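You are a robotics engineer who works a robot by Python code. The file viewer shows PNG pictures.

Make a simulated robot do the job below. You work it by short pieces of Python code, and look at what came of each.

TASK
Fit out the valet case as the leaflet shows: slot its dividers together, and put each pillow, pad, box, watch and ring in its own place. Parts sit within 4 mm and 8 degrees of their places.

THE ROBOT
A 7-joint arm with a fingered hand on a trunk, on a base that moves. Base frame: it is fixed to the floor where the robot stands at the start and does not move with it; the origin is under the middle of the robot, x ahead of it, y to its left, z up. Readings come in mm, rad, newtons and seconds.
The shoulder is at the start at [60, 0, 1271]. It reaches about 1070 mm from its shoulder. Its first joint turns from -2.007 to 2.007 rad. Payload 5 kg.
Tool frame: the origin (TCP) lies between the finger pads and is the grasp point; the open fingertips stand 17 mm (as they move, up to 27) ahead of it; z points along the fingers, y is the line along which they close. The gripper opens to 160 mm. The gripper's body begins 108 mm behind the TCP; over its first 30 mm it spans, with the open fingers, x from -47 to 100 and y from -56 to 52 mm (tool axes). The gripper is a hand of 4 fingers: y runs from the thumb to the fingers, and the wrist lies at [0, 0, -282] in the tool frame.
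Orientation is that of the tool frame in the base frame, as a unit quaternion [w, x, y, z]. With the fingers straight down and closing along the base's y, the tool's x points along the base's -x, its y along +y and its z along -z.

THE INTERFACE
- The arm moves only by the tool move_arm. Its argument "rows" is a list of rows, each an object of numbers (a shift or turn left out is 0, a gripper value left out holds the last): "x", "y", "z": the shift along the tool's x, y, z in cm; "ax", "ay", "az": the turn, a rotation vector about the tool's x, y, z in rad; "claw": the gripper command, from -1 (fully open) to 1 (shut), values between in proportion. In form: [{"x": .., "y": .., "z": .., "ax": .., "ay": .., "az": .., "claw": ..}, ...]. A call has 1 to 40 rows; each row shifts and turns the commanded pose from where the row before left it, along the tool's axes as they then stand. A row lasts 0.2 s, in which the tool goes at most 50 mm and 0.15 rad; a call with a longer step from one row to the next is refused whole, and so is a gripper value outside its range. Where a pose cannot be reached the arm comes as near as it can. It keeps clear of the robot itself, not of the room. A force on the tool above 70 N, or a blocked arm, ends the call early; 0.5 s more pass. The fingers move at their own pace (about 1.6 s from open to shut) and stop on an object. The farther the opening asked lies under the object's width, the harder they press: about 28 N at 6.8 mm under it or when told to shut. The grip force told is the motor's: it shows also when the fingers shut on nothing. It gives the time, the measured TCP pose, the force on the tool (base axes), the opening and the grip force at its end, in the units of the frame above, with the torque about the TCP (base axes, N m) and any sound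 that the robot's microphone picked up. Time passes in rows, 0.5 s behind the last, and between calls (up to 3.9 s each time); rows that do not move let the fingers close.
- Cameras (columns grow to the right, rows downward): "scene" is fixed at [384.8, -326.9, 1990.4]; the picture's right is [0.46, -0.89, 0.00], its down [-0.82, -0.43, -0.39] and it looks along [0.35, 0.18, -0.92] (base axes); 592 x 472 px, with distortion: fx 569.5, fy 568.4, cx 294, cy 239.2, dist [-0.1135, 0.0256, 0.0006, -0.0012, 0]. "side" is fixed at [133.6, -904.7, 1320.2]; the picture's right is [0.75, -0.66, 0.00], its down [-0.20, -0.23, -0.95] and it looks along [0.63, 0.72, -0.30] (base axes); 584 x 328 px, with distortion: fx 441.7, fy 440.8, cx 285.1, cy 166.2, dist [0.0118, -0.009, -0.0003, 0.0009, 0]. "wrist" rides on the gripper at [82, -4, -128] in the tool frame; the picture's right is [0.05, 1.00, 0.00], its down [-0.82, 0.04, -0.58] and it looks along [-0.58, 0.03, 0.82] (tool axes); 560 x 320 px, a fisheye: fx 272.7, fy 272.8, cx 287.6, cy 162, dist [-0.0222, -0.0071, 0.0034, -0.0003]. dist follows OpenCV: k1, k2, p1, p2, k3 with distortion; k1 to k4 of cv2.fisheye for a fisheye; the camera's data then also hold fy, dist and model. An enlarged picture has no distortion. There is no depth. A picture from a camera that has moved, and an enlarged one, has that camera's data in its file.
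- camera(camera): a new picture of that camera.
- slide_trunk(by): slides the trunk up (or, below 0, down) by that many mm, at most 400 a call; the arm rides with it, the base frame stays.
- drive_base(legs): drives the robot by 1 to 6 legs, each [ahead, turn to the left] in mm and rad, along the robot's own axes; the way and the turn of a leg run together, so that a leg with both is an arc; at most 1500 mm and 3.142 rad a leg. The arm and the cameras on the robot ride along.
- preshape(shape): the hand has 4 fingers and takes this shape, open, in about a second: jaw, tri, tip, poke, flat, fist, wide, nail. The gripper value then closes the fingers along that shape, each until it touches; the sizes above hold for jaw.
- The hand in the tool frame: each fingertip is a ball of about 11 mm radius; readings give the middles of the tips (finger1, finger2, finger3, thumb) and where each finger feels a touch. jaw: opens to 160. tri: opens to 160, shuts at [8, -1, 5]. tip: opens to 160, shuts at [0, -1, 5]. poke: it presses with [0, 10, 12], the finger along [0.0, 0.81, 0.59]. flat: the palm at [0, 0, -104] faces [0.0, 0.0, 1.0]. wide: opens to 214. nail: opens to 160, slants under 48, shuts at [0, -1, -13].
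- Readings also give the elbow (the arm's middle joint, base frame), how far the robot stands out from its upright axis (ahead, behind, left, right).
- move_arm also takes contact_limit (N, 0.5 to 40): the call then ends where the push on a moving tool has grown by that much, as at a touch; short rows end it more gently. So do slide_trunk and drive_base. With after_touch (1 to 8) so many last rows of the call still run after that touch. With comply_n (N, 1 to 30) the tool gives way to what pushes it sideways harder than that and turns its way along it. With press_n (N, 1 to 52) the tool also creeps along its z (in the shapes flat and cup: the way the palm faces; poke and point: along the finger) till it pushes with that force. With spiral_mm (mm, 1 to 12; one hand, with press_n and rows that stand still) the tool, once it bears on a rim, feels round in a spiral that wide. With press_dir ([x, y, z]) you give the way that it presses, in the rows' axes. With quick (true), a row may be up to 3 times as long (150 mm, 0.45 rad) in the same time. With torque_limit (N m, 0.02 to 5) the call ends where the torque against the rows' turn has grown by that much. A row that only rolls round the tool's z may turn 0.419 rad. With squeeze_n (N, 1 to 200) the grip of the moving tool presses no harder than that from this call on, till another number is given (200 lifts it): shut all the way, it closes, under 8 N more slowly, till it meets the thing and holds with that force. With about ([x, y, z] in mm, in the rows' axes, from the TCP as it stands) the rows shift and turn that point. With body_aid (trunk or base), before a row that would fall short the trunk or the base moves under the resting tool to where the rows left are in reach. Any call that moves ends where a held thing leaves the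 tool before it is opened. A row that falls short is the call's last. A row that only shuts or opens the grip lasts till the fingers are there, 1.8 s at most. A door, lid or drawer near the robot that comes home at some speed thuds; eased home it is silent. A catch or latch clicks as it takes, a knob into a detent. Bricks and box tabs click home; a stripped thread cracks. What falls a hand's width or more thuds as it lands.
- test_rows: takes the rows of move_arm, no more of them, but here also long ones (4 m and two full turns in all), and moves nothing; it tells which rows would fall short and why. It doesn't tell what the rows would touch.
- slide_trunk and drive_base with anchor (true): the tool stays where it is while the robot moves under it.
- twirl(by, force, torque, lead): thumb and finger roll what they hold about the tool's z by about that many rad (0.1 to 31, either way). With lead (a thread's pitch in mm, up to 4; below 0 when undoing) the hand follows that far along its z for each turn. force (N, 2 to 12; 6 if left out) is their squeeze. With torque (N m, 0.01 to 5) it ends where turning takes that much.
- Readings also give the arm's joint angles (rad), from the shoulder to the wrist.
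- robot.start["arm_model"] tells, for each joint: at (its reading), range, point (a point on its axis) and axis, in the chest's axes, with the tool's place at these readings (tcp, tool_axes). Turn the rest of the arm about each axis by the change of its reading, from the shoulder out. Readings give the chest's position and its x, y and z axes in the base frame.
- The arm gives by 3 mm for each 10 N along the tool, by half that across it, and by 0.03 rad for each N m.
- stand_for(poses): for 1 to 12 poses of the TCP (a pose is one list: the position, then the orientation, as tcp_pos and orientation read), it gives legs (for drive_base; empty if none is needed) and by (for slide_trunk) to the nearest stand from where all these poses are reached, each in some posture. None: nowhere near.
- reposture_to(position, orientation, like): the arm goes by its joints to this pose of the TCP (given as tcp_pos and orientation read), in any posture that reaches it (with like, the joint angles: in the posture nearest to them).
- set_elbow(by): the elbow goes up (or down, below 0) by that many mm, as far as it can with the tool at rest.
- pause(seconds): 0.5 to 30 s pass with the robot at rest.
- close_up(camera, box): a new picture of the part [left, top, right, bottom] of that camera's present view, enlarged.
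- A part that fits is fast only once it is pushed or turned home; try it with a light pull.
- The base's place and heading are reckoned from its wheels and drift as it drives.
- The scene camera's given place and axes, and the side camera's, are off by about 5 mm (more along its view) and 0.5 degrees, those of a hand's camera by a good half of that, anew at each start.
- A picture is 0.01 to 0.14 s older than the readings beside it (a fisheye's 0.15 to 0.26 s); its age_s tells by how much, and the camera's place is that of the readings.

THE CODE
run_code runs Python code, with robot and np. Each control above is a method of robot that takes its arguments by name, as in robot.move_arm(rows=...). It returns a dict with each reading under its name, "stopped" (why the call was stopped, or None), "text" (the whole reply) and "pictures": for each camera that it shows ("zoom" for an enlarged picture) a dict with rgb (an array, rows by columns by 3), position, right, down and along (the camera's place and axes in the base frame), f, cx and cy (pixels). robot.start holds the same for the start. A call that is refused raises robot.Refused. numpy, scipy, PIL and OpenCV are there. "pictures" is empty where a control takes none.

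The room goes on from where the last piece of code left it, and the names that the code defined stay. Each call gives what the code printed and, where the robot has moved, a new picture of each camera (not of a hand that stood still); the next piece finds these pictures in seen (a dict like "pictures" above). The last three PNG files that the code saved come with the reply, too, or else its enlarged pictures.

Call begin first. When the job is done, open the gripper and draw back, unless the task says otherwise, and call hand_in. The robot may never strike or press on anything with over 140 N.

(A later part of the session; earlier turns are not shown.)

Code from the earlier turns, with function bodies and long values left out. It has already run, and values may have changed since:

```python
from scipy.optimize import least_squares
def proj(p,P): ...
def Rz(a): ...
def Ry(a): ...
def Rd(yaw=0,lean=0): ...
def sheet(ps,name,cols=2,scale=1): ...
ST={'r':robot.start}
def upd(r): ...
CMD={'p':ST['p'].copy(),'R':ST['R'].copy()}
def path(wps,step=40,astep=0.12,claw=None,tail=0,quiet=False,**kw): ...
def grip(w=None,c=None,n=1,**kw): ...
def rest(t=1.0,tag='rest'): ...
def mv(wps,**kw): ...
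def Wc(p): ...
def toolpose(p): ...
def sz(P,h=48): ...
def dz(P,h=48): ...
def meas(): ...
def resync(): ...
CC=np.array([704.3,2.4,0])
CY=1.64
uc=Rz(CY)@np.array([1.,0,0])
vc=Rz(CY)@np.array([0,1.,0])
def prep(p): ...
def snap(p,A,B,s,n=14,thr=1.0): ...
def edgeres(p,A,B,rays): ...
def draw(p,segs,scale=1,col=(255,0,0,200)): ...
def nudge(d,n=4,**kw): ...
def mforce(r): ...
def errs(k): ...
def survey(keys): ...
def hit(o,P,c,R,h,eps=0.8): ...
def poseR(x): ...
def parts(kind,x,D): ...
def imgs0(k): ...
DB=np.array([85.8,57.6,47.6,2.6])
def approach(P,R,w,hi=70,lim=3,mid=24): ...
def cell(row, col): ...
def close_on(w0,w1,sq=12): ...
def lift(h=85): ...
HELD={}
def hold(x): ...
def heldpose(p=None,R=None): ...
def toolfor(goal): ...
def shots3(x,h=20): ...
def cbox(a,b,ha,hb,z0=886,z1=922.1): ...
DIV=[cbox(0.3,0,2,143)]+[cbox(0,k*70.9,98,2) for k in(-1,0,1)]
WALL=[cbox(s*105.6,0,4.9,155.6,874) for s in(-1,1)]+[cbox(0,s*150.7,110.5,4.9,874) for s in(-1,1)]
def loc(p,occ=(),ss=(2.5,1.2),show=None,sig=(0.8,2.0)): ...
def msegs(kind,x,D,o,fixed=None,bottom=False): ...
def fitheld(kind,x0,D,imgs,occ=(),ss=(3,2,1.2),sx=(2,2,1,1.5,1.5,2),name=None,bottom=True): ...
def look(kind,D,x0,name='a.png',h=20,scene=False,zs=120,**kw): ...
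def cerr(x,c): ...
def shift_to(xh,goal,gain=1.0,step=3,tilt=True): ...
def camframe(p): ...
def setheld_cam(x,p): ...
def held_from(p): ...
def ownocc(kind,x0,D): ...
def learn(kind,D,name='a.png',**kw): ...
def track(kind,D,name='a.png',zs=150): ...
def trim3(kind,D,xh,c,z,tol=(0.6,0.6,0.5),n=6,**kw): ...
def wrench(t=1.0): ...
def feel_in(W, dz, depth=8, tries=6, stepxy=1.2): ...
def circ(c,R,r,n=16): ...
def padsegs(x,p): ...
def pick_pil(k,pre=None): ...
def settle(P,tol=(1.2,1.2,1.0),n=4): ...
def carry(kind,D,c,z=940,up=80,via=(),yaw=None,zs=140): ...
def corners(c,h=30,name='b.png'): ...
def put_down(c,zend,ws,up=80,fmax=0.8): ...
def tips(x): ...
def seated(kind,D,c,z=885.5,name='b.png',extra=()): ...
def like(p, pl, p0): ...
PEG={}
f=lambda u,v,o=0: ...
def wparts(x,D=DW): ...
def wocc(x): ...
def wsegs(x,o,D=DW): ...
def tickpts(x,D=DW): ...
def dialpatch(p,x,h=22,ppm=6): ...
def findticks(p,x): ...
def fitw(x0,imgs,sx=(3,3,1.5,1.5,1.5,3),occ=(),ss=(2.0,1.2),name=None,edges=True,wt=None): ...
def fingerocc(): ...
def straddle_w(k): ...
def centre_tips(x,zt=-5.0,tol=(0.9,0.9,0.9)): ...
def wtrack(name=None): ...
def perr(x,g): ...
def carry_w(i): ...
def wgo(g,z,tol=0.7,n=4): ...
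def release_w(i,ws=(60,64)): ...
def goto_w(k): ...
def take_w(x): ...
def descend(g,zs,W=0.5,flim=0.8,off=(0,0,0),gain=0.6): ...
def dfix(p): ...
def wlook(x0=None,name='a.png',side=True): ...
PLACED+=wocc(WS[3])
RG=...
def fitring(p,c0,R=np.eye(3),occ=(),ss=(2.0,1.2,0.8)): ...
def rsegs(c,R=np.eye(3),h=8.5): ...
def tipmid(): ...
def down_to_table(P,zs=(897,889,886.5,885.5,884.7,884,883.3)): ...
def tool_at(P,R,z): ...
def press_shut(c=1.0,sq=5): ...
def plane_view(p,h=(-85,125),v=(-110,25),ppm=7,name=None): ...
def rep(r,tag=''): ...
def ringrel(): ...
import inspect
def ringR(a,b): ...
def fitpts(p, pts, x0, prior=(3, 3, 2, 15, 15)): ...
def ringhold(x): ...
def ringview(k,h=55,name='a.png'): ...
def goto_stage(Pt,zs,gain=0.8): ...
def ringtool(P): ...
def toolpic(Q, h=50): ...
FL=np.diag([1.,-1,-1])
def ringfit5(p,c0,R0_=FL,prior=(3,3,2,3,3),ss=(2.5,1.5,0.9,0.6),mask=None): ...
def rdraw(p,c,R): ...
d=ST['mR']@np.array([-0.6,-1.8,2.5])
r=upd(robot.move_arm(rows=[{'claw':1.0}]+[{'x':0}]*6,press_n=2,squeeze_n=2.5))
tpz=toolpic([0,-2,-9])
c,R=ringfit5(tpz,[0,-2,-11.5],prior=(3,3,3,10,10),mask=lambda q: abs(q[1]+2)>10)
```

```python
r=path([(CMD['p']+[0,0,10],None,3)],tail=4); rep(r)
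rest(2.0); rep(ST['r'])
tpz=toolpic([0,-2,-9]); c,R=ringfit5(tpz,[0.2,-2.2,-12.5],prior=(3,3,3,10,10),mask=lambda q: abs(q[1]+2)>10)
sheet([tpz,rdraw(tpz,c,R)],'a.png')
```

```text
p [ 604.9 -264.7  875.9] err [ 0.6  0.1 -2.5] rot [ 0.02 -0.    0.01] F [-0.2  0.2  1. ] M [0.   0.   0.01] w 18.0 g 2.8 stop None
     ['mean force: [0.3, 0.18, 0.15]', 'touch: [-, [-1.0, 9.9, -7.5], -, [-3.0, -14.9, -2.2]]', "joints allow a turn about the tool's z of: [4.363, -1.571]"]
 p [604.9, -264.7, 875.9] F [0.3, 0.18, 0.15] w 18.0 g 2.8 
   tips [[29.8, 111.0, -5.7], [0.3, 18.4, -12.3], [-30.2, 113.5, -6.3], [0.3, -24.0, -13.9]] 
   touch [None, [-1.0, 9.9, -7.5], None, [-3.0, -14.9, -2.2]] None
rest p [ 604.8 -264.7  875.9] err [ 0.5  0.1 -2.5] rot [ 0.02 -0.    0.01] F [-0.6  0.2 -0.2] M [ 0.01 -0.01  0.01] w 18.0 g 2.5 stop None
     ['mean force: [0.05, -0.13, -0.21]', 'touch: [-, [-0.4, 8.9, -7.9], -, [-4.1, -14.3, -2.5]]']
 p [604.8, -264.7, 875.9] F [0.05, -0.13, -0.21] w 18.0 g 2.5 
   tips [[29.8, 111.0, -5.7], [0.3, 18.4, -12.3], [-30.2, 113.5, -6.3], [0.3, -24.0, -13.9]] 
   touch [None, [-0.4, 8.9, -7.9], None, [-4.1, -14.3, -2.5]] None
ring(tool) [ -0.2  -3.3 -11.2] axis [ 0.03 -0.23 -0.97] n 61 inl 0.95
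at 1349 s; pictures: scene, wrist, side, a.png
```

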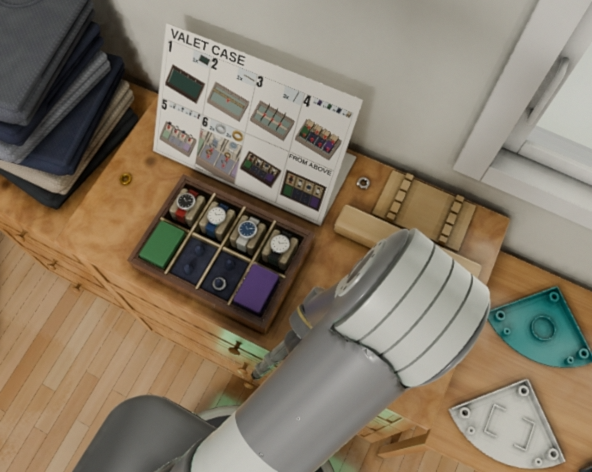

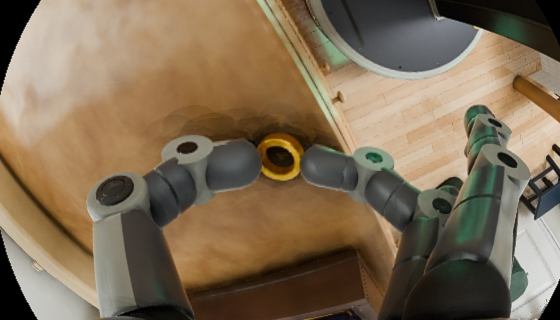

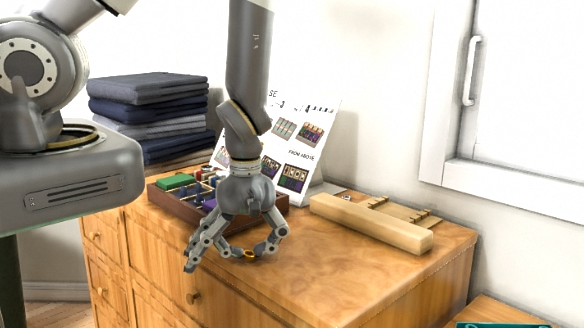

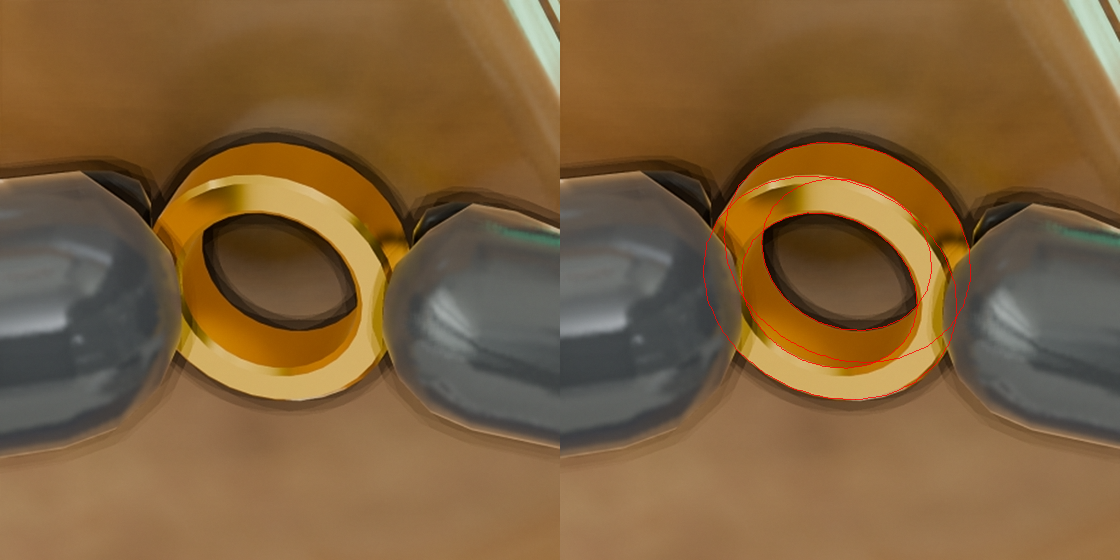

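```python
def ringhold2(c,R): HELD['t']=np.array(c); HELD['R']=R.copy()
ringhold2(c,R)
RA6=Rz(150)@Rd(-90,-6)
r=path([((620,-265,888),RA6,4)],astep=0.025,tail=2)
r=path([((635,-265,888),RA6,8),((625,-280,888),RA6,8),((630,-265,896),RA6,8),((632,-265,888),RA6,8)],tail=4); rep(r)
if 17<r['width']<19:
    r=path([((634,-262,962),RA6,8)],tail=2); rep(r)
    if 17<r['width']<19:
        r=path([((632,36,960),RA6,10)],tail=4); rep(r); rest(0.6)
        tpz=toolpic([0,-2,-9]); c,R=ringfit5(tpz,c,R,prior=(2,2,1,10,10),mask=lambda q: abs(q[1]+2)>10); ringhold2(c,R)
        resync()
        descend(PEG['1f'],[962,956,952,949],W=0.1,off=(0,0,-4),gain=0.8)
        rep(ST['r']); w=ringview('1f')
```

```text
p [ 618.7 -265.7  889.3] err [-1.3 -0.7  1.3] rot [-0.14  0.08  0.21] F [ 0.2  0.  -0.6] M [-0.01  0.01  0.  ] w 18.0 g 2.4 stop None
     ['mean force: [0.23, -0.39, 0.11]', 'touch: [-, [-0.2, 9.2, -8.1], -, [-3.8, -14.8, -1.3]]', "joints allow a turn about the tool's z of: [5.236, -3.142]"]
 p [ 632.5 -265.7  888.2] err [ 0.5 -0.7  0.2] rot [-0.14  0.08  0.21] F [-0.3  0.5  0.2] M [-0.03 -0.01  0.01] w 18.0 g 2.6 stop None
     ['mean force: [-0.16, -0.07, -0.29]', 'touch: [-, [0.0, 9.5, -7.6], -, [-4.5, -15.3, -2.5]]', "joints allow a turn about the tool's z of: [5.236, -3.142]"]
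 p [632.5, -265.7, 888.2] F [-0.16, -0.07, -0.29] w 18.0 g 2.6 
   tips [[29.8, 111.0, -5.7], [0.3, 18.4, -12.3], [-30.2, 113.5, -6.3], [0.3, -24.0, -13.9]] 
   touch [None, [0.0, 9.5, -7.6], None, [-4.5, -15.3, -2.5]] None
 p [ 634.9 -261.8  961.8] err [ 0.9  0.2 -0.2] rot [-0.14  0.08  0.21] F [-0.6 -0.4 -1.2] M [0.02 0.   0.02] w 18.0 g 2.1 stop None
     ['mean force: [-0.18, -0.2, 0.09]', 'touch: [-, [0.4, 9.8, -8.4], -, [-3.8, -14.3, -2.6]]', "joints allow a turn about the tool's z of: [6.283, -1.396]"]
 p [634.9, -261.8, 961.8] F [-0.18, -0.2, 0.09] w 18.0 g 2.1 
   tips [[29.8, 111.0, -5.7], [0.3, 18.4, -12.3], [-30.2, 113.5, -6.3], [0.3, -24.0, -13.9]] 
   touch [None, [0.4, 9.8, -8.4], None, [-3.8, -14.3, -2.6]] None
 p [632.2  38.6 960.7] err [0.2 2.6 0.7] rot [-0.14  0.08  0.21] F [-0.7  0.3  0.8] M [ 0.01 -0.01  0.  ] w 18.0 g 3.0 stop None
     ['mean force: [0.03, -0.17, -0.11]', 'touch: [-, [-0.8, 8.8, -8.2], -, [-4.3, -15.4, -2.0]]', "joints allow a turn about the tool's z of: [6.283, -1.745]"]
 p [632.2, 38.6, 960.7] F [0.03, -0.17, -0.11] w 18.0 g 3.0 
   tips [[29.8, 111.0, -5.7], [0.3, 18.4, -12.3], [-30.2, 113.5, -6.3], [0.3, -24.0, -13.9]] 
   touch [None, [-0.8, 8.8, -8.2], None, [-4.3, -15.4, -2.0]] None
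rest p [632.2  38.6 960.7] err [0.2 2.6 0.7] rot [-0.14  0.08  0.21] F [ 0.1  0.5 -0.3] M [0.01 0.04 0.  ] w 18.0 g 2.5 stop None
     ['mean force: [-0.43, -0.2, -0.2]', 'touch: [-, [0.2, 9.0, -8.1], -, [-3.9, -14.8, -2.3]]']
ring(tool) [ -0.6  -3.2 -10.5] axis [ 0.04 -0.21 -0.98] n 64 inl 0.98
resync [631.58  37.48 960.65] e [-0.42  1.48  0.65] [-0.18  0.1   0.14]
z 963.2 e [0.1 0. ] F [-0.   0.2 -0.2]
z 954.9 e [-0.2 -0.2] F [-0.2 -0.3  0.1]
z 952.4 e [0.1 0.7] F [ 0.1  0.1 -0.1]
z 949.5 e [0.6 0.2] F [ 0.1  0.5 -0.3]
 p [630.8, 35.8, 939.3] F [0.06, 0.53, -0.38] w 18.0 g 2.3 
   tips [[29.8, 111.0, -5.7], [0.3, 18.4, -12.3], [-30.2, 113.5, -6.3], [0.3, -24.0, -13.9]] 
   touch [None, [0.8, 9.1, -8.8], None, [-4.1, -15.3, -2.5]] None
held [ 633.4   34.5  949.5   -6.3    2.2 -119.9]
at 1370 s; pictures: scene, wrist, side, a.png
```

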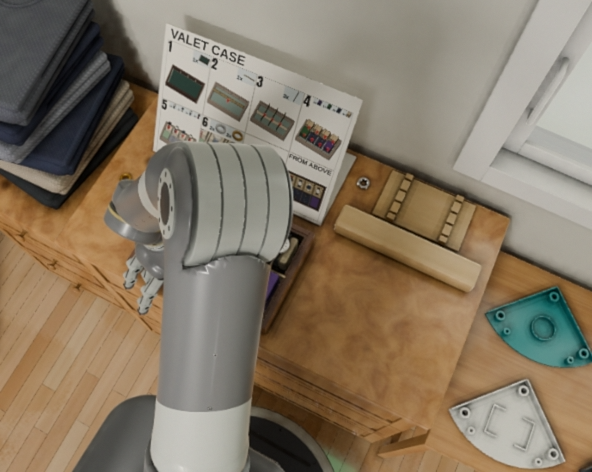

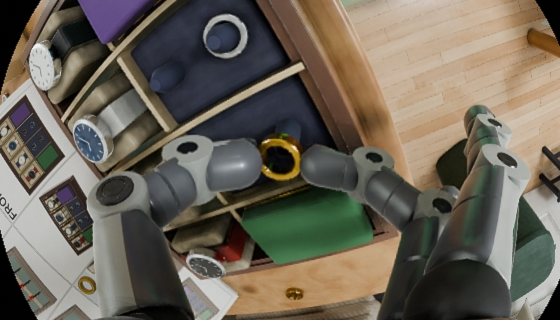

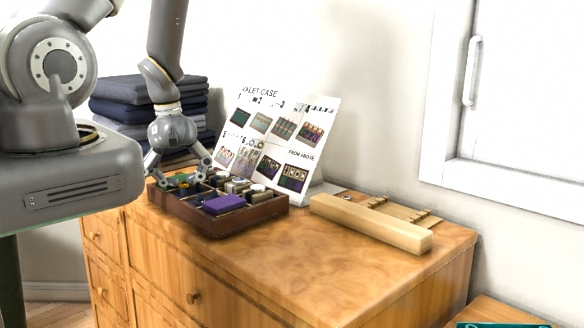

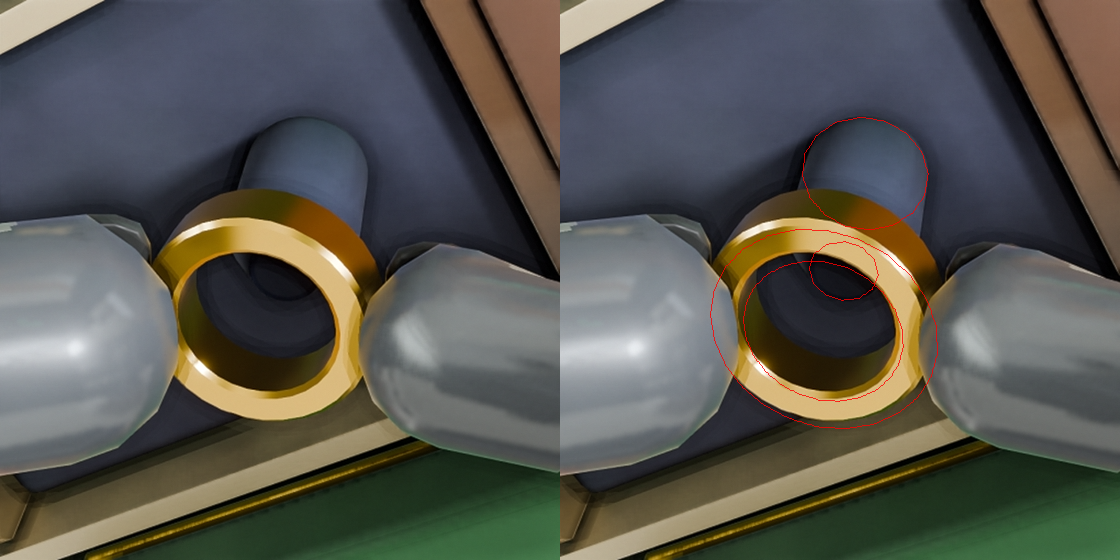

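```python
g=PEG['1f'][:2]+np.array([-0.2,0.7])
def thread(g,zs,flim=0.9):
    g=np.array(g,float)
    for z in zs:
        ok=descend(g,[z],W=0.1,off=(0,0,-4),gain=0.6,flim=flim)
        F=mforce(ST['r'])
        if np.hypot(*F[:2])>0.7: g=g+F[:2]/np.hypot(*F[:2])*0.8; print('  shift',g)
        if not ok or ST['r']['width']<16: return g,False
    return g,True
g,ok=thread(g,[946,943.5,941,939,937,935])
rep(ST['r']); w=ringview('1f')
```

```text
z 945.9 e [-0.1 -1.3] F [-0.1  0.2  0.1]
z 943.5 e [ 0.2 -0.9] F [0.1 0.1 0. ]
z 940.9 e [0.3 0.8] F [ 0.1  0.1 -0. ]
z 939.2 e [-0.4  1.1] F [-0.2 -0.4 -0.1]
z 936.5 e [ 0.1 -0.8] F [-0.2 -0.1 -0.2]
z 934.5 e [-0.8 -0.8] F [0.1 0.  0. ]
 p [629.7, 34.8, 923.8] F [0.1, 0.01, -0.08] w 18.0 g 2.7 
   tips [[29.8, 111.0, -5.7], [0.3, 18.4, -12.3], [-30.2, 113.5, -6.3], [0.3, -24.0, -13.9]] 
   touch [None, [0.1, 9.6, -8.5], None, [-3.9, -14.6, -1.6]] None
held [ 631.8   34.2  934.5   -6.3    2.2 -119.9]
at 1378 s; pictures: scene, wrist, side, a.png
```

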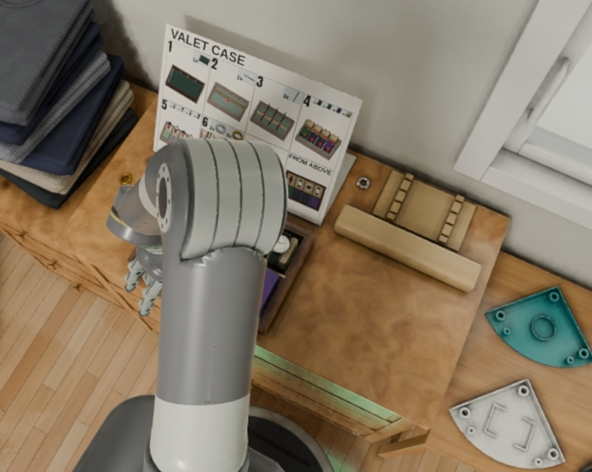

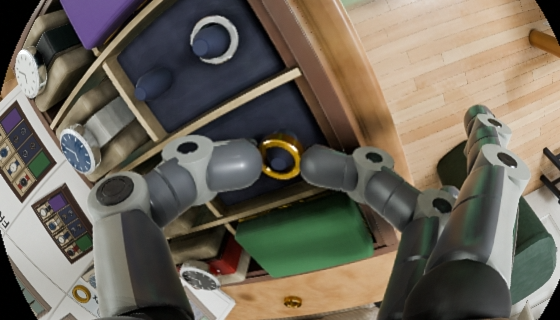

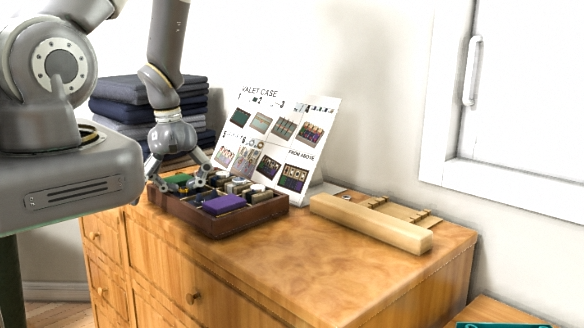

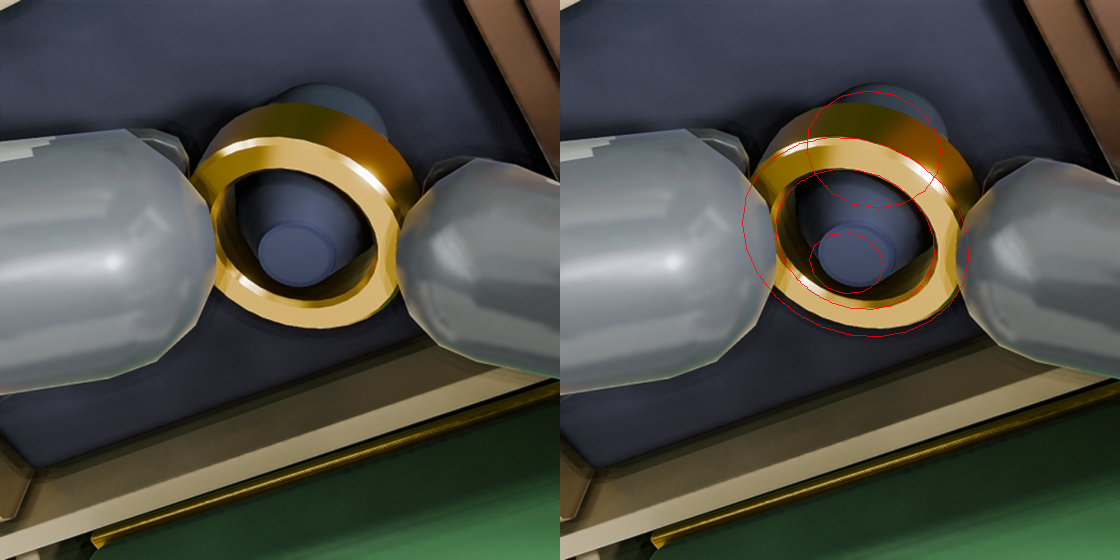

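```python
g,ok=thread(g,[933])
r=grip(w=29,n=5); rep(r)
w=ringview('1f')
resync()
r=path([(CMD['p']+[0,0,50],None,10)],tail=2)
print(DB, cell(-1,0), cell(2,0) if True else '')
print({k:(np.round(v,1) if not isinstance(v,dict) else v) for k,v in PLACED.items()} if isinstance(PLACED,dict) else PLACED)
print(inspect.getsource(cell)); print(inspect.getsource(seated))
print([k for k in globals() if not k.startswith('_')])
```

```text
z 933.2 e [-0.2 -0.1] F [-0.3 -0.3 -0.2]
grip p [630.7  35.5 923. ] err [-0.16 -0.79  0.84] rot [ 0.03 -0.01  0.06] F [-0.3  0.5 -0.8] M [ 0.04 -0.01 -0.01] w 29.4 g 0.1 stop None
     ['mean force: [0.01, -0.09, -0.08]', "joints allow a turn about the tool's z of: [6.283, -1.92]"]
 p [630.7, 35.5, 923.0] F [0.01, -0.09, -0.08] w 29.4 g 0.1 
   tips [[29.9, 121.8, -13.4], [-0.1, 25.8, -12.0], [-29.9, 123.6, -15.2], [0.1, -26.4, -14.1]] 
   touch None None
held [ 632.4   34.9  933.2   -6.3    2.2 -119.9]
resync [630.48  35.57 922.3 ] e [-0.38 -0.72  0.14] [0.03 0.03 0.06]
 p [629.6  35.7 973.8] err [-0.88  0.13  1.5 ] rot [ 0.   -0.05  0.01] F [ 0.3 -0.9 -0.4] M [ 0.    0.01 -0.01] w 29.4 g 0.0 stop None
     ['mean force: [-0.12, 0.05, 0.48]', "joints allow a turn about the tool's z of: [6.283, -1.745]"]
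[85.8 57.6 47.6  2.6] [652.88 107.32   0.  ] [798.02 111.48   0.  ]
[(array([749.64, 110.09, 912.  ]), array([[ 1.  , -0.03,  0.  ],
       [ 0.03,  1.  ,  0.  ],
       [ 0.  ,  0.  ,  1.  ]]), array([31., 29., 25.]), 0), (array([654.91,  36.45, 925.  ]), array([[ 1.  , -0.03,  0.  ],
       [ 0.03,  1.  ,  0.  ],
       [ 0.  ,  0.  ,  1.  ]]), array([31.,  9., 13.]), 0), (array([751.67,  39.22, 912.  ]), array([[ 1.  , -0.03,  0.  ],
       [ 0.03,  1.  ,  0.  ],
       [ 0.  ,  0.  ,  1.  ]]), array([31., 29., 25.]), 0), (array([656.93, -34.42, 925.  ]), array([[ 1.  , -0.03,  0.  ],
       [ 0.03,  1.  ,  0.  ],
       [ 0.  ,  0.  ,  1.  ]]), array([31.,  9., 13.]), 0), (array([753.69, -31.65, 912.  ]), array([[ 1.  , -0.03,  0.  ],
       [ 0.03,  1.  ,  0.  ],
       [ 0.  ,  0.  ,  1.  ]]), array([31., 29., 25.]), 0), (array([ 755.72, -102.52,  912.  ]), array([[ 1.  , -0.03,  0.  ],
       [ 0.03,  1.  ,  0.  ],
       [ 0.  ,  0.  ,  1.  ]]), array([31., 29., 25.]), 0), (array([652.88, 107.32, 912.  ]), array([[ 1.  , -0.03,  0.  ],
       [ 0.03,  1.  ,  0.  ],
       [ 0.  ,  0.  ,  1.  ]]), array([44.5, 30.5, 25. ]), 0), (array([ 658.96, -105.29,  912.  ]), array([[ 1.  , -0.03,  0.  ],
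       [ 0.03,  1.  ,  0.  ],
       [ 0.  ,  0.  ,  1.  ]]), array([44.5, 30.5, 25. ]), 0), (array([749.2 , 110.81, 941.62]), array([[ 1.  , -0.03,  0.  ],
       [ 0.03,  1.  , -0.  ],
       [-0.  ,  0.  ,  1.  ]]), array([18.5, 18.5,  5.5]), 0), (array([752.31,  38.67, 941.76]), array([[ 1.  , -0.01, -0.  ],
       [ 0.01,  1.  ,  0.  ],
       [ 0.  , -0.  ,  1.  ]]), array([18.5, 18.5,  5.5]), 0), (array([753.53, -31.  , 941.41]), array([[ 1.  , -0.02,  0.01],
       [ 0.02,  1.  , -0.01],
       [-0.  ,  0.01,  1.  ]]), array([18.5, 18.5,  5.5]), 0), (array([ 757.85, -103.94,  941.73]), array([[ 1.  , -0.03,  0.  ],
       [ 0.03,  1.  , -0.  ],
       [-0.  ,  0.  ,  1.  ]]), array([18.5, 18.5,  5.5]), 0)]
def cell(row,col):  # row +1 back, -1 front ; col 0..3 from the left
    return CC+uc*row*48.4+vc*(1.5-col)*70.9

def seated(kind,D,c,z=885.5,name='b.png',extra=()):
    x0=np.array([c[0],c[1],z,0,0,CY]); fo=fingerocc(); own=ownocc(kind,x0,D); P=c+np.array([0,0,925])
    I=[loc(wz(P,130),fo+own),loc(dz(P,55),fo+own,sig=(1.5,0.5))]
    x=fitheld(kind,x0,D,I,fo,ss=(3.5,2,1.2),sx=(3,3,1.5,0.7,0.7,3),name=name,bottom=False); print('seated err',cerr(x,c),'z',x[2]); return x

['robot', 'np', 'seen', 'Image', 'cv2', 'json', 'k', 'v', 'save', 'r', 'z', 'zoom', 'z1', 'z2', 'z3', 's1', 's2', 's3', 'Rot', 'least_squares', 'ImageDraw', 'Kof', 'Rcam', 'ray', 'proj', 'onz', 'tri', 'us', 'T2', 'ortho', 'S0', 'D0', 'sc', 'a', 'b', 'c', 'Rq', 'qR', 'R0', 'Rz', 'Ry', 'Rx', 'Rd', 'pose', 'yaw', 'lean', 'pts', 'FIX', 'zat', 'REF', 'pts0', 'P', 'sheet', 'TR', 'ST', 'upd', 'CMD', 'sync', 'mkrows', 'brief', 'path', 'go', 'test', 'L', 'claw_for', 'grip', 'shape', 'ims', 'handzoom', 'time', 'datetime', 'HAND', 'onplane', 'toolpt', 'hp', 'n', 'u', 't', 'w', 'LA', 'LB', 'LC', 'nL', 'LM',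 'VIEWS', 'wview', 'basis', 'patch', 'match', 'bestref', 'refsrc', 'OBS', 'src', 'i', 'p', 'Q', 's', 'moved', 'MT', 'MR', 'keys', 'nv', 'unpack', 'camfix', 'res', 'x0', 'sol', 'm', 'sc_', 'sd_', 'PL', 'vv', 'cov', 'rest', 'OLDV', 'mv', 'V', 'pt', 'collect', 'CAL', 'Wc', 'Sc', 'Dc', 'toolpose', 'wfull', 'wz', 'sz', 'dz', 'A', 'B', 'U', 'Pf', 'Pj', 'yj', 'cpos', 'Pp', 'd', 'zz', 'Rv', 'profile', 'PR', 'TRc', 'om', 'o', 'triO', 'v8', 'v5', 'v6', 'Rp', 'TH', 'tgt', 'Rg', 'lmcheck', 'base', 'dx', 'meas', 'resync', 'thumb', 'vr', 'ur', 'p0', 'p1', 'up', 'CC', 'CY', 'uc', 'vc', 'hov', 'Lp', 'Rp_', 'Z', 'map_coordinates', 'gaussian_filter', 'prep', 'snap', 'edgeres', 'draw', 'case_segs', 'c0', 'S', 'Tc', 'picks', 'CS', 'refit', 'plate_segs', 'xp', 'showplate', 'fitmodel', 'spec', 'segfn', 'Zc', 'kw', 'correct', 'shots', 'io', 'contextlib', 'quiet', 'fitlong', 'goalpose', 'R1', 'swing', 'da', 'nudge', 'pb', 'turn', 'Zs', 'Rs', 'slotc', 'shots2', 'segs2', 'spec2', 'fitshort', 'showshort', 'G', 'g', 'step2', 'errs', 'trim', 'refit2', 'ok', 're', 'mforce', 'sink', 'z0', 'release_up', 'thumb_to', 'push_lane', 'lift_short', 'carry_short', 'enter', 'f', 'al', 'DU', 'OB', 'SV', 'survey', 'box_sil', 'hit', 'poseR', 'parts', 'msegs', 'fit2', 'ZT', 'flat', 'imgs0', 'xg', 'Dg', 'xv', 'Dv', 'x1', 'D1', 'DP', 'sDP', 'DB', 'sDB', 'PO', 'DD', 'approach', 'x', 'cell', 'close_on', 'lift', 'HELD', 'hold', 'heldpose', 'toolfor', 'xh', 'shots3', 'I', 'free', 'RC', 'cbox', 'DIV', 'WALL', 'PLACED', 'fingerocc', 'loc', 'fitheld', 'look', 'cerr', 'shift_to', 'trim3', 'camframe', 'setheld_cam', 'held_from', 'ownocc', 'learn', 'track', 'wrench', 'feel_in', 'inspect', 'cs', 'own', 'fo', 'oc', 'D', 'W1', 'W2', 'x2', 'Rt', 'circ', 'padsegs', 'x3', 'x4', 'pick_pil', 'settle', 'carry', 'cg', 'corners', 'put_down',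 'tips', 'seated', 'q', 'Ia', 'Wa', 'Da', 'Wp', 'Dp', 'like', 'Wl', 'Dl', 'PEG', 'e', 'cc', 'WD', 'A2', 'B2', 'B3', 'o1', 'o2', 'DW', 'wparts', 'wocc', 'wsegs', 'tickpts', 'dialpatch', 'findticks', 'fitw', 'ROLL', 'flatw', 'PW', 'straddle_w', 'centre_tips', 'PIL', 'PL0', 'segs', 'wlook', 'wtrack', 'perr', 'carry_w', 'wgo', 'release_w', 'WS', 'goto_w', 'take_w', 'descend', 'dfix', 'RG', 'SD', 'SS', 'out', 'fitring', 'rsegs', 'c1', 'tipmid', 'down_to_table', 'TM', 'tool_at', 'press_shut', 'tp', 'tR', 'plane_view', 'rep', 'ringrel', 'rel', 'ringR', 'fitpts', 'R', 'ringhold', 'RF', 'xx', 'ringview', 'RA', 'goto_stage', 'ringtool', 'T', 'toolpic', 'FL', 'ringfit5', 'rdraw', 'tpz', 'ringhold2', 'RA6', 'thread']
at 1383 s; pictures: scene, wrist, side, a.png
```

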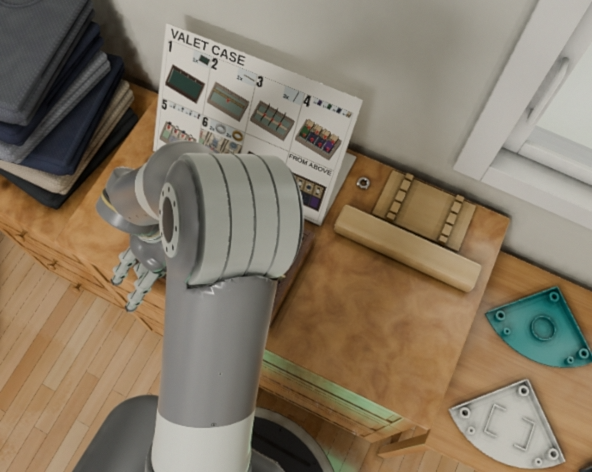

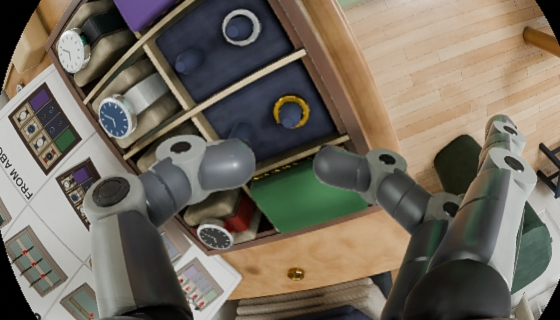

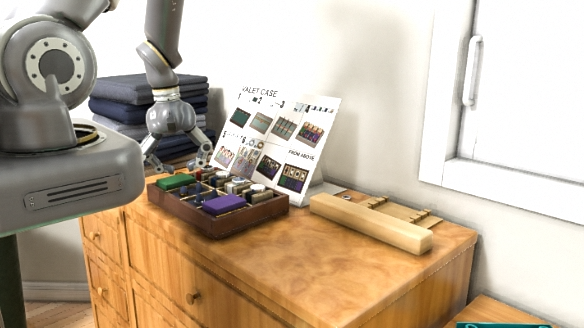

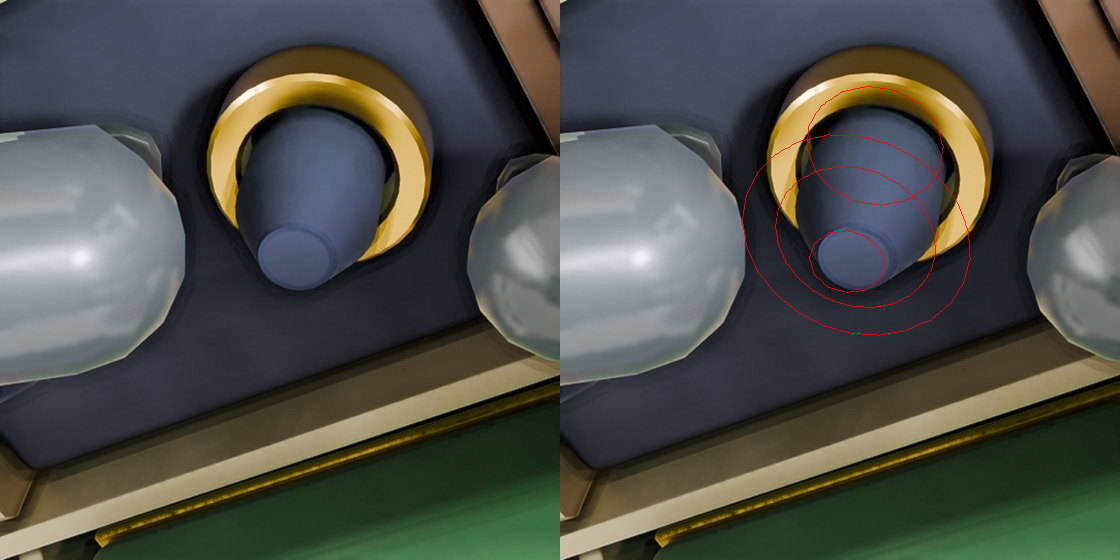

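```python
def cap(A,B,r0,r1=None,n=6):
    r1=r0 if r1 is None else r1
    return [(np.array(A,float)*(1-t)+np.array(B,float)*t,r0*(1-t)+r1*t) for t in np.linspace(0,1,n)]
def handS(openw):
    if openw: f=(0,26,-12);th=(0,-27.5,-13.7);dip=(0,53,-22.5);t2=(0,-51,-23);sp=(124,-14.5)
    else: f=(0,18,-12.3);th=(0,-24,-13.9);dip=(0,45.5,-21);t2=(0,-47.5,-22.5);sp=(112,-5.7)
    S=cap(f,dip,11,11.5)+cap(dip,(0,70,-57),11.5,13)+cap(th,t2,11,13)+cap(t2,(0,-69,-59),13,15)
    S+=[(np.array([0,f[1]-6,-3.]),2),(np.array([0,th[1]+6,-3.]),2)]
    for sx in(-30,30):
        S+=cap((sx,sp[0],sp[1]),(sx,sp[0]-15,sp[1]-50),11,13)+[(np.array([sx,sp[0]+4,sp[1]+11.5]),2.5)]
    return np.array([s[0] for s in S]),np.array([s[1] for s in S])
RCs=Rz(CY)
OBX=[]
for cx,cy in((652.9,107.3),(659,-105.3)): OBX.append(('box',np.array([cx,cy,911.]),np.array([43.5,29.5,25.])))
for k in range(4): OBX.append(('pil',cell(1,k)+[0,0,911.5],np.array([31,29,25.])))
for k in range(8,12): OBX.append(('watch',PLACED[k][0],np.array([18.5,18.5,5.7])))
for k in(-1,0,1): OBX.append(('div',CC*[1,1,0]+vc*k*70.9+[0,0,900],np.array([100,2,22.])))
OBX.append(('div',CC*[1,1,0]+[0,0,900],np.array([2,145,22.])))
for s_ in(-1,1):
    OBX.append(('wall',CC*[1,1,0]+uc*s_*103+[0,0,897],np.array([7,155,25.])))
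    OBX.append(('wall',CC*[1,1,0]+vc*s_*148+[0,0,897],np.array([110,7,25.])))
OBX.append(('pad',CC*[1,1,0]-uc*48+[0,0,900],np.array([46,70,14.6])))
OBX.append(('table',np.array([830,0,850.]),np.array([250,500,22.6])))
print(WALL,DIV)
def clear(p,R,S,skip=None):
    C=p+S[0]@R.T; best=(1e9,'')
    for n,c,h in OBX:
        q=np.abs((C-c)@RCs)-h; d=np.linalg.norm(np.maximum(q,0),axis=1)+np.minimum(q.max(1),0)-S[1]
        if d.min()<best[0]: best=(d.min(),n+str(int(d.argmin())))
    for k,P in PEG.items():
        if k==skip: continue
        A=np.array([P[0],P[1],0.])+np.c_[0*C[:,0],0*C[:,0],np.clip(C[:,2],914,930.5)]
        d=np.linalg.norm(C-A,axis=1)-8-S[1]
        if d.min()<best[0]: best=(d.min(),'peg'+k+str(int(d.argmin())))
    return best
SH,SO=handS(False),handS(True)
tr=np.array([-0.3,-3.2,-10.8]); ax=np.array([0.02,-0.22,-0.975])
def lowest(k,R,cl=1.5):
    for z in np.arange(950,927,-0.5):
        cb=tr-ax*3.8; p=np.array([*PEG[k][:2],z-3.8])-R@cb
        b=min(clear(p,R,SH,k),clear(p,R,SO,k))
        if b[0]<cl: return z+0.5,b[1]
    return z,''
for k in('2b','1b'):
    print(k)
    for yaw in range(-30,211,10):
        o=[]
        for lean in(-8,-4,-2,0,2,4):
            z,b=lowest(k,Rz(yaw+90)@Rd(-90,lean)); o.append(f'{z:5.1f} {b:8s}')
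        print(yaw,' '.join(o))
```

```text
[(array([598.74,  -0.62, 898.05]), array([[ 1.  , -0.03,  0.  ],
       [ 0.03,  1.  ,  0.  ],
       [ 0.  ,  0.  ,  1.  ]]), array([  4.9 , 155.6 ,  24.05]), 0.01), (array([809.86,   5.42, 898.05]), array([[ 1.  , -0.03,  0.  ],
       [ 0.03,  1.  ,  0.  ],
       [ 0.  ,  0.  ,  1.  ]]), array([  4.9 , 155.6 ,  24.05]), 0.01), (array([ 708.61, -148.24,  898.05]), array([[ 1.  , -0.03,  0.  ],
       [ 0.03,  1.  ,  0.  ],
       [ 0.  ,  0.  ,  1.  ]]), array([110.5 ,   4.9 ,  24.05]), 0.01), (array([699.99, 153.04, 898.05]), array([[ 1.  , -0.03,  0.  ],
       [ 0.03,  1.  ,  0.  ],
       [ 0.  ,  0.  ,  1.  ]]), array([110.5 ,   4.9 ,  24.05]), 0.01)] [(array([704.6 ,   2.41, 904.05]), array([[ 1.  , -0.03,  0.  ],
       [ 0.03,  1.  ,  0.  ],
       [ 0.  ,  0.  ,  1.  ]]), array([  2.  , 143.  ,  18.05]), 0.01), (array([706.33, -68.47, 904.05]), array([[ 1.  , -0.03,  0.  ],
       [ 0.03,  1.  ,  0.  ],
       [ 0.  ,  0.  ,  1.  ]]), array([98.  ,  2.  , 18.05]), 0.01), (array([704.3 ,   2.4 , 904.05]), array([[ 1.  , -0.03,  0.  ],
       [ 0.03,  1.  ,  0.  ],
       [ 0.  ,  0.  ,  1.  ]]), array([98.  ,  2.  , 18.05]), 0.01), (array([702.27,  73.27, 904.05]), array([[ 1.  , -0.03,  0.  ],
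       [ 0.03,  1.  ,  0.  ],
       [ 0.  ,  0.  ,  1.  ]]), array([98.  ,  2.  , 18.05]), 0.01)]
2b
-30 950.5 pil32    950.5 pil32    950.5 watch26  950.5 watch26  950.5 watch26  950.5 watch26 
-20 950.5 pil26    950.5 pil26    950.5 box39    950.5 box39    950.5 watch26  950.5 watch26 
-10 950.5 box33    950.5 box39    950.5 box39    950.5 box39    950.5 box39    950.0 watch32 
0 950.5 box39    950.5 box33    950.5 box39    950.5 box39    950.5 box39    948.5 box39   
10 950.5 box26    950.5 box32    950.5 box32    950.5 box32    950.5 box32    948.5 box32   
20 950.5 box26    950.5 box32    950.5 box32    950.5 box32    950.5 box32    948.5 box32   
30 950.5 box32    950.5 box26    950.5 box32    950.5 box32    950.5 box32    948.5 box32   
40 950.5 box26    950.5 box26    950.5 box26    950.5 box32    950.5 box32    948.5 box32   
50 950.5 wall26   950.5 wall32   946.5 wall32   942.5 wall32   939.0 pil17    940.5 pil17   
60 950.5 wall32   950.5 wall32   947.0 wall32   943.0 wall32   941.0 pil16    943.0 pil16   
70 950.5 wall26   942.0 wall26   943.0 watch17  945.5 watch17  947.5 watch17  949.5 watch17 
80 949.5 peg2f2   947.0 peg2f2   945.5 peg2f2   947.5 watch17  949.5 watch17  950.5 watch17 
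90 950.5 peg2f2   948.5 peg2f2   947.0 peg2f2   948.0 watch17  950.0 watch17  950.5 watch17 
100 950.0 peg2f2   947.5 peg2f2   946.0 peg2f2   948.0 watch17  950.0 watch17  950.5 watch17 
110 946.0 peg2f2   943.0 peg2f2   944.5 watch17  946.5 watch17  948.5 watch17  950.5 watch17 
120 950.5 wall33   948.0 wall33   944.0 wall33   941.5 watch17  944.0 watch17  946.0 watch17 
130 950.5 box33    950.5 box33    950.5 box33    950.5 box33    949.0 box33    945.0 box33   
140 950.5 box33    950.5 box33    950.5 box33    950.5 box33    949.0 box33    945.0 box33   
150 950.5 wall39   950.5 wall39   949.0 box33    944.5 box33    940.5 box33    937.5 box3    
160 950.5 box26    950.5 box26    950.5 box26    950.5 box26    949.5 box26    945.5 box26   
170 950.5 box27    950.5 box26    950.5 box26    950.5 box26    949.0 box26    945.0 box26   
180 950.5 wall32   950.5 wall32   948.0 box26    943.5 box26    942.0 box2     940.5 box2    
190 950.5 wall39   950.5 pil33    950.5 pil33    950.5 pil33    947.5 pil33    943.5 pil33   
200 950.5 pil33    950.5 pil33    950.5 pil33    950.5 watch33  950.5 watch33  950.5 watch33 
210 950.5 pil33    950.5 pil39    950.5 watch33  950.5 watch33  950.5 watch33  950.5 watch33 
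1b
-30 950.5 pil32    950.5 pil32    950.5 watch26  950.5 watch26  950.5 watch26  950.5 watch32 
-20 950.5 pil26    950.5 pil26    950.5 watch27  950.5 watch26  950.5 watch26  950.5 watch26 
-10 950.5 pil27    950.5 pil26    950.5 pil26    950.5 pil26    949.5 pil26    945.5 pil26   
0 950.5 wall32   950.5 wall32   947.0 wall32   943.0 box2     941.5 box2     940.0 box2    
10 950.5 box34    950.5 box33    950.5 box33    950.5 box33    948.0 box33    944.0 box33   
20 950.5 box33    950.5 box33    950.5 box33    950.5 box33    950.5 box39    948.0 box39   
30 950.5 wall32   950.5 wall39   947.0 wall39   943.0 wall32   939.5 box3     937.5 box3    
40 950.5 box27    950.5 box26    950.5 box26    950.5 box26    948.5 box26    944.5 box26   
50 950.5 box26    950.5 box26    950.5 box26    950.5 box26    950.0 box26    946.0 box26   
60 950.5 wall26   950.5 wall32   946.5 wall32   942.0 wall32   940.5 pil17    942.5 pil17   
70 949.0 wall26   942.0 peg1f2   940.5 peg1f2   943.0 watch17  945.5 watch17  947.5 watch17 
80 950.0 peg1f2   947.0 peg1f2   945.5 peg1f2   946.0 watch17  948.5 watch17  950.5 watch17 
90 950.5 peg1f2   948.5 peg1f2   947.0 peg1f2   947.0 watch17  949.0 watch17  950.5 watch17 
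100 950.0 peg1f2   947.5 peg1f2   946.0 peg1f2   946.5 watch17  949.0 watch17  950.5 watch17 
110 946.0 peg1f2   943.0 peg1f2   942.5 watch17  944.5 watch17  947.0 watch17  949.0 watch17 
120 950.5 wall33   947.5 wall33   943.5 wall33   939.5 wall33   941.0 pil16    943.0 pil16   
130 950.5 wall39   950.5 wall39   947.0 wall39   943.0 wall39   939.5 pil17    941.5 pil17   
140 950.5 box33    950.5 box33    950.5 box33    950.5 box33    950.5 box39    948.0 box39   
150 950.5 box39    950.5 box33    950.5 box39    950.5 box39    950.5 box39    948.5 box39   
160 950.5 box33    950.5 box39    950.5 box39    950.5 box39    950.5 box39    948.5 box39   
170 950.5 box33    950.5 box39    950.5 box39    950.5 box39    950.5 box39    948.5 box39   
180 950.5 box32    950.5 box26    950.5 box32    950.5 box32    950.5 box32    948.5 box32   
190 950.5 box26    950.5 box32    950.5 box32    950.5 box32    950.5 pil39    949.0 pil39   
200 950.5 box26    950.5 box32    950.5 box32    950.5 box32    950.5 box32    949.5 watch33 
210 950.5 pil33    950.5 pil39    950.5 watch33  950.5 watch33  950.5 watch33  950.5 watch33
at 1383 s; pictures: none, as the robot has not moved
```

```python
def lowest(k,R,cl=1.5,jit=2):
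    for z in np.arange(950,927,-0.5):
        cb=tr-ax*3.8; p=np.array([*PEG[k][:2],z-3.8])-R@cb
        b=min(min(clear(p+[dx,dy,0],R,SH,k),clear(p+[dx,dy,0],R,SO,k)) for dx,dy in((jit,0),(-jit,0),(0,jit),(0,-jit)))
        if b[0]<cl: return z+0.5,b[1]
    return z,''
def RR(yaw,lean=0,tilt=0): return Rz(yaw+90)@Rd(-90,lean)@Ry(tilt)
for k,rng in(('2b',list(range(46,72,4))+list(range(112,128,4))+list(range(144,158,2))),('1b',list(range(24,36,2))+list(range(56,74,4))+list(range(112,134,4)))):
    print(k)
    for yaw in rng:
        o=[]
        for lean in(-3,-1,1,3):
            z,b,t=min((*lowest(k,RR(yaw,lean,t)),t) for t in(-4,0,4)); o.append(f'{z:5.1f} {b:8s} t{t:2d} |')
        print(yaw,' '.join(o))
```

```text
2b
46 950.5 box26    t-4 | 950.5 box26    t-4 | 950.0 box26    t 0 | 947.0 box32    t-4 |
50 950.5 box26    t-4 | 946.5 box26    t-4 | 942.5 box26    t-4 | 940.0 pil17    t-4 |
54 947.0 wall32   t-4 | 943.0 wall32   t-4 | 939.5 pil17    t-4 | 941.5 pil16    t 0 |
58 947.0 wall32   t-4 | 943.0 wall32   t-4 | 940.5 pil16    t-4 | 942.0 pil16    t-4 |
62 947.0 wall32   t-4 | 942.5 wall32   t-4 | 941.5 watch17  t-4 | 943.5 watch17  t-4 |
66 943.5 wall26   t-4 | 944.0 watch17  t-4 | 946.0 watch17  t-4 | 948.0 watch17  t-4 |
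70 943.5 watch17  t-4 | 946.0 watch17  t-4 | 948.0 watch17  t-4 | 950.0 watch17  t-4 |
112 944.0 watch17  t 4 | 946.5 watch17  t 0 | 948.5 watch17  t 0 | 950.5 watch17  t-4 |
116 943.0 watch17  t 4 | 945.0 watch17  t 4 | 947.0 watch17  t 4 | 949.0 watch17  t 4 |
120 946.0 wall39   t 4 | 942.0 watch17  t 4 | 944.5 watch17  t 4 | 946.5 watch17  t 4 |
124 949.0 box33    t 4 | 944.5 box33    t 4 | 941.0 pil16    t 4 | 942.5 pil16    t 0 |
144 950.5 box33    t-4 | 950.5 box33    t-4 | 948.5 box33    t 4 | 944.5 box33    t 4 |
146 950.5 box33    t-4 | 950.5 box33    t-4 | 947.5 box33    t 4 | 943.5 box33    t 4 |
148 950.5 box33    t-4 | 950.0 box33    t 4 | 946.0 box33    t 4 | 942.5 box33    t 4 |
150 950.5 box33    t-4 | 948.5 box33    t 4 | 944.5 box33    t 4 | 941.0 box33    t 4 |
152 950.5 box33    t-4 | 947.0 wall32   t 4 | 943.0 wall32   t 4 | 939.5 box2     t 4 |
154 950.5 box26    t 0 | 948.5 box33    t-4 | 944.5 box33    t-4 | 940.5 box2     t-4 |
156 950.5 box26    t-4 | 950.5 box26    t-4 | 947.0 box26    t-4 | 943.0 box26    t-4 |
1b
24 950.5 box33    t-4 | 950.5 box33    t-4 | 949.0 box33    t 4 | 945.0 box33    t 4 |
26 950.5 box33    t-4 | 950.5 box33    t-4 | 947.0 box33    t 4 | 943.0 box33    t 4 |
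28 950.5 box26    t 4 | 949.0 box33    t 0 | 945.0 box33    t 0 | 941.0 box33    t 0 |
30 950.5 box26    t 0 | 947.5 box26    t-4 | 943.5 box26    t-4 | 939.5 box26    t-4 |
32 950.5 box26    t-4 | 949.0 box26    t-4 | 945.0 box26    t-4 | 941.0 box26    t-4 |
34 950.5 box26    t-4 | 950.5 box26    t-4 | 946.5 box26    t-4 | 942.5 box26    t-4 |
56 950.5 box26    t-4 | 950.0 box26    t-4 | 946.0 box26    t-4 | 942.5 box26    t-4 |
60 947.0 wall32   t-4 | 943.0 wall32   t-4 | 940.5 pil16    t-4 | 942.0 pil16    t-4 |
64 943.5 wall26   t-4 | 939.5 wall26   t-4 | 941.0 pil16    t-4 | 942.5 pil16    t-4 |
68 942.5 peg1f2   t-4 | 942.5 watch17  t-4 | 945.0 watch17  t-4 | 947.0 watch17  t-4 |
72 943.5 peg1f2   t 4 | 945.0 watch17  t-4 | 947.0 watch17  t-4 | 949.0 watch17  t-4 |
112 943.0 peg1f2   t 4 | 945.0 watch17  t 0 | 947.0 watch17  t 4 | 949.0 watch17  t 4 |
116 942.0 wall33   t 4 | 943.0 watch17  t 4 | 945.5 watch17  t 4 | 947.5 watch17  t 4 |
120 944.5 wall39   t 4 | 940.0 wall33   t 4 | 941.5 watch17  t 4 | 944.0 watch17  t 4 |
124 947.0 wall39   t 4 | 943.0 wall39   t 4 | 940.5 pil16    t 4 | 942.0 pil16    t 0 |
128 947.0 wall39   t 4 | 943.0 wall39   t 4 | 939.5 pil17    t 4 | 941.5 pil17    t 0 |
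132 948.5 box33    t 4 | 945.0 box33    t 4 | 941.0 box33    t 4 | 940.5 pil17    t 4 |
at 1383 s; pictures: none, as the robot has not moved
```

```python
r=mv([((640,120,1000),RR(80),25)])
meas()
P=np.array(RG['rg2'])
w=Wc(ST['w']); s=sz(P+[0,40,0],110); d=dz(P+[0,40,40],90)
segs=[]
for y in(300,325,350,375): segs+=[((580,y,872.6),(900,y,872.6))]
segs+=[((x_,250,872.6),(x_,375,872.6)) for x_ in(580,650,755,860)]
sheet([draw(w,segs),draw(s,segs),draw(d,segs)],'a.png')
```

```text
at p [ 638.6  120.2 1001.3] err [-1.4  0.2  1.3] rot [ 0.06 -0.25 -0.14] F [-0.1  0.9  0.5] M [ 0.03 -0.01 -0.03] w 29.4 g 0.1 stop None
     ['mean force: [-0.03, 0.14, 0.12]']
at 1386 s; pictures: scene, wrist, side, a.png
```

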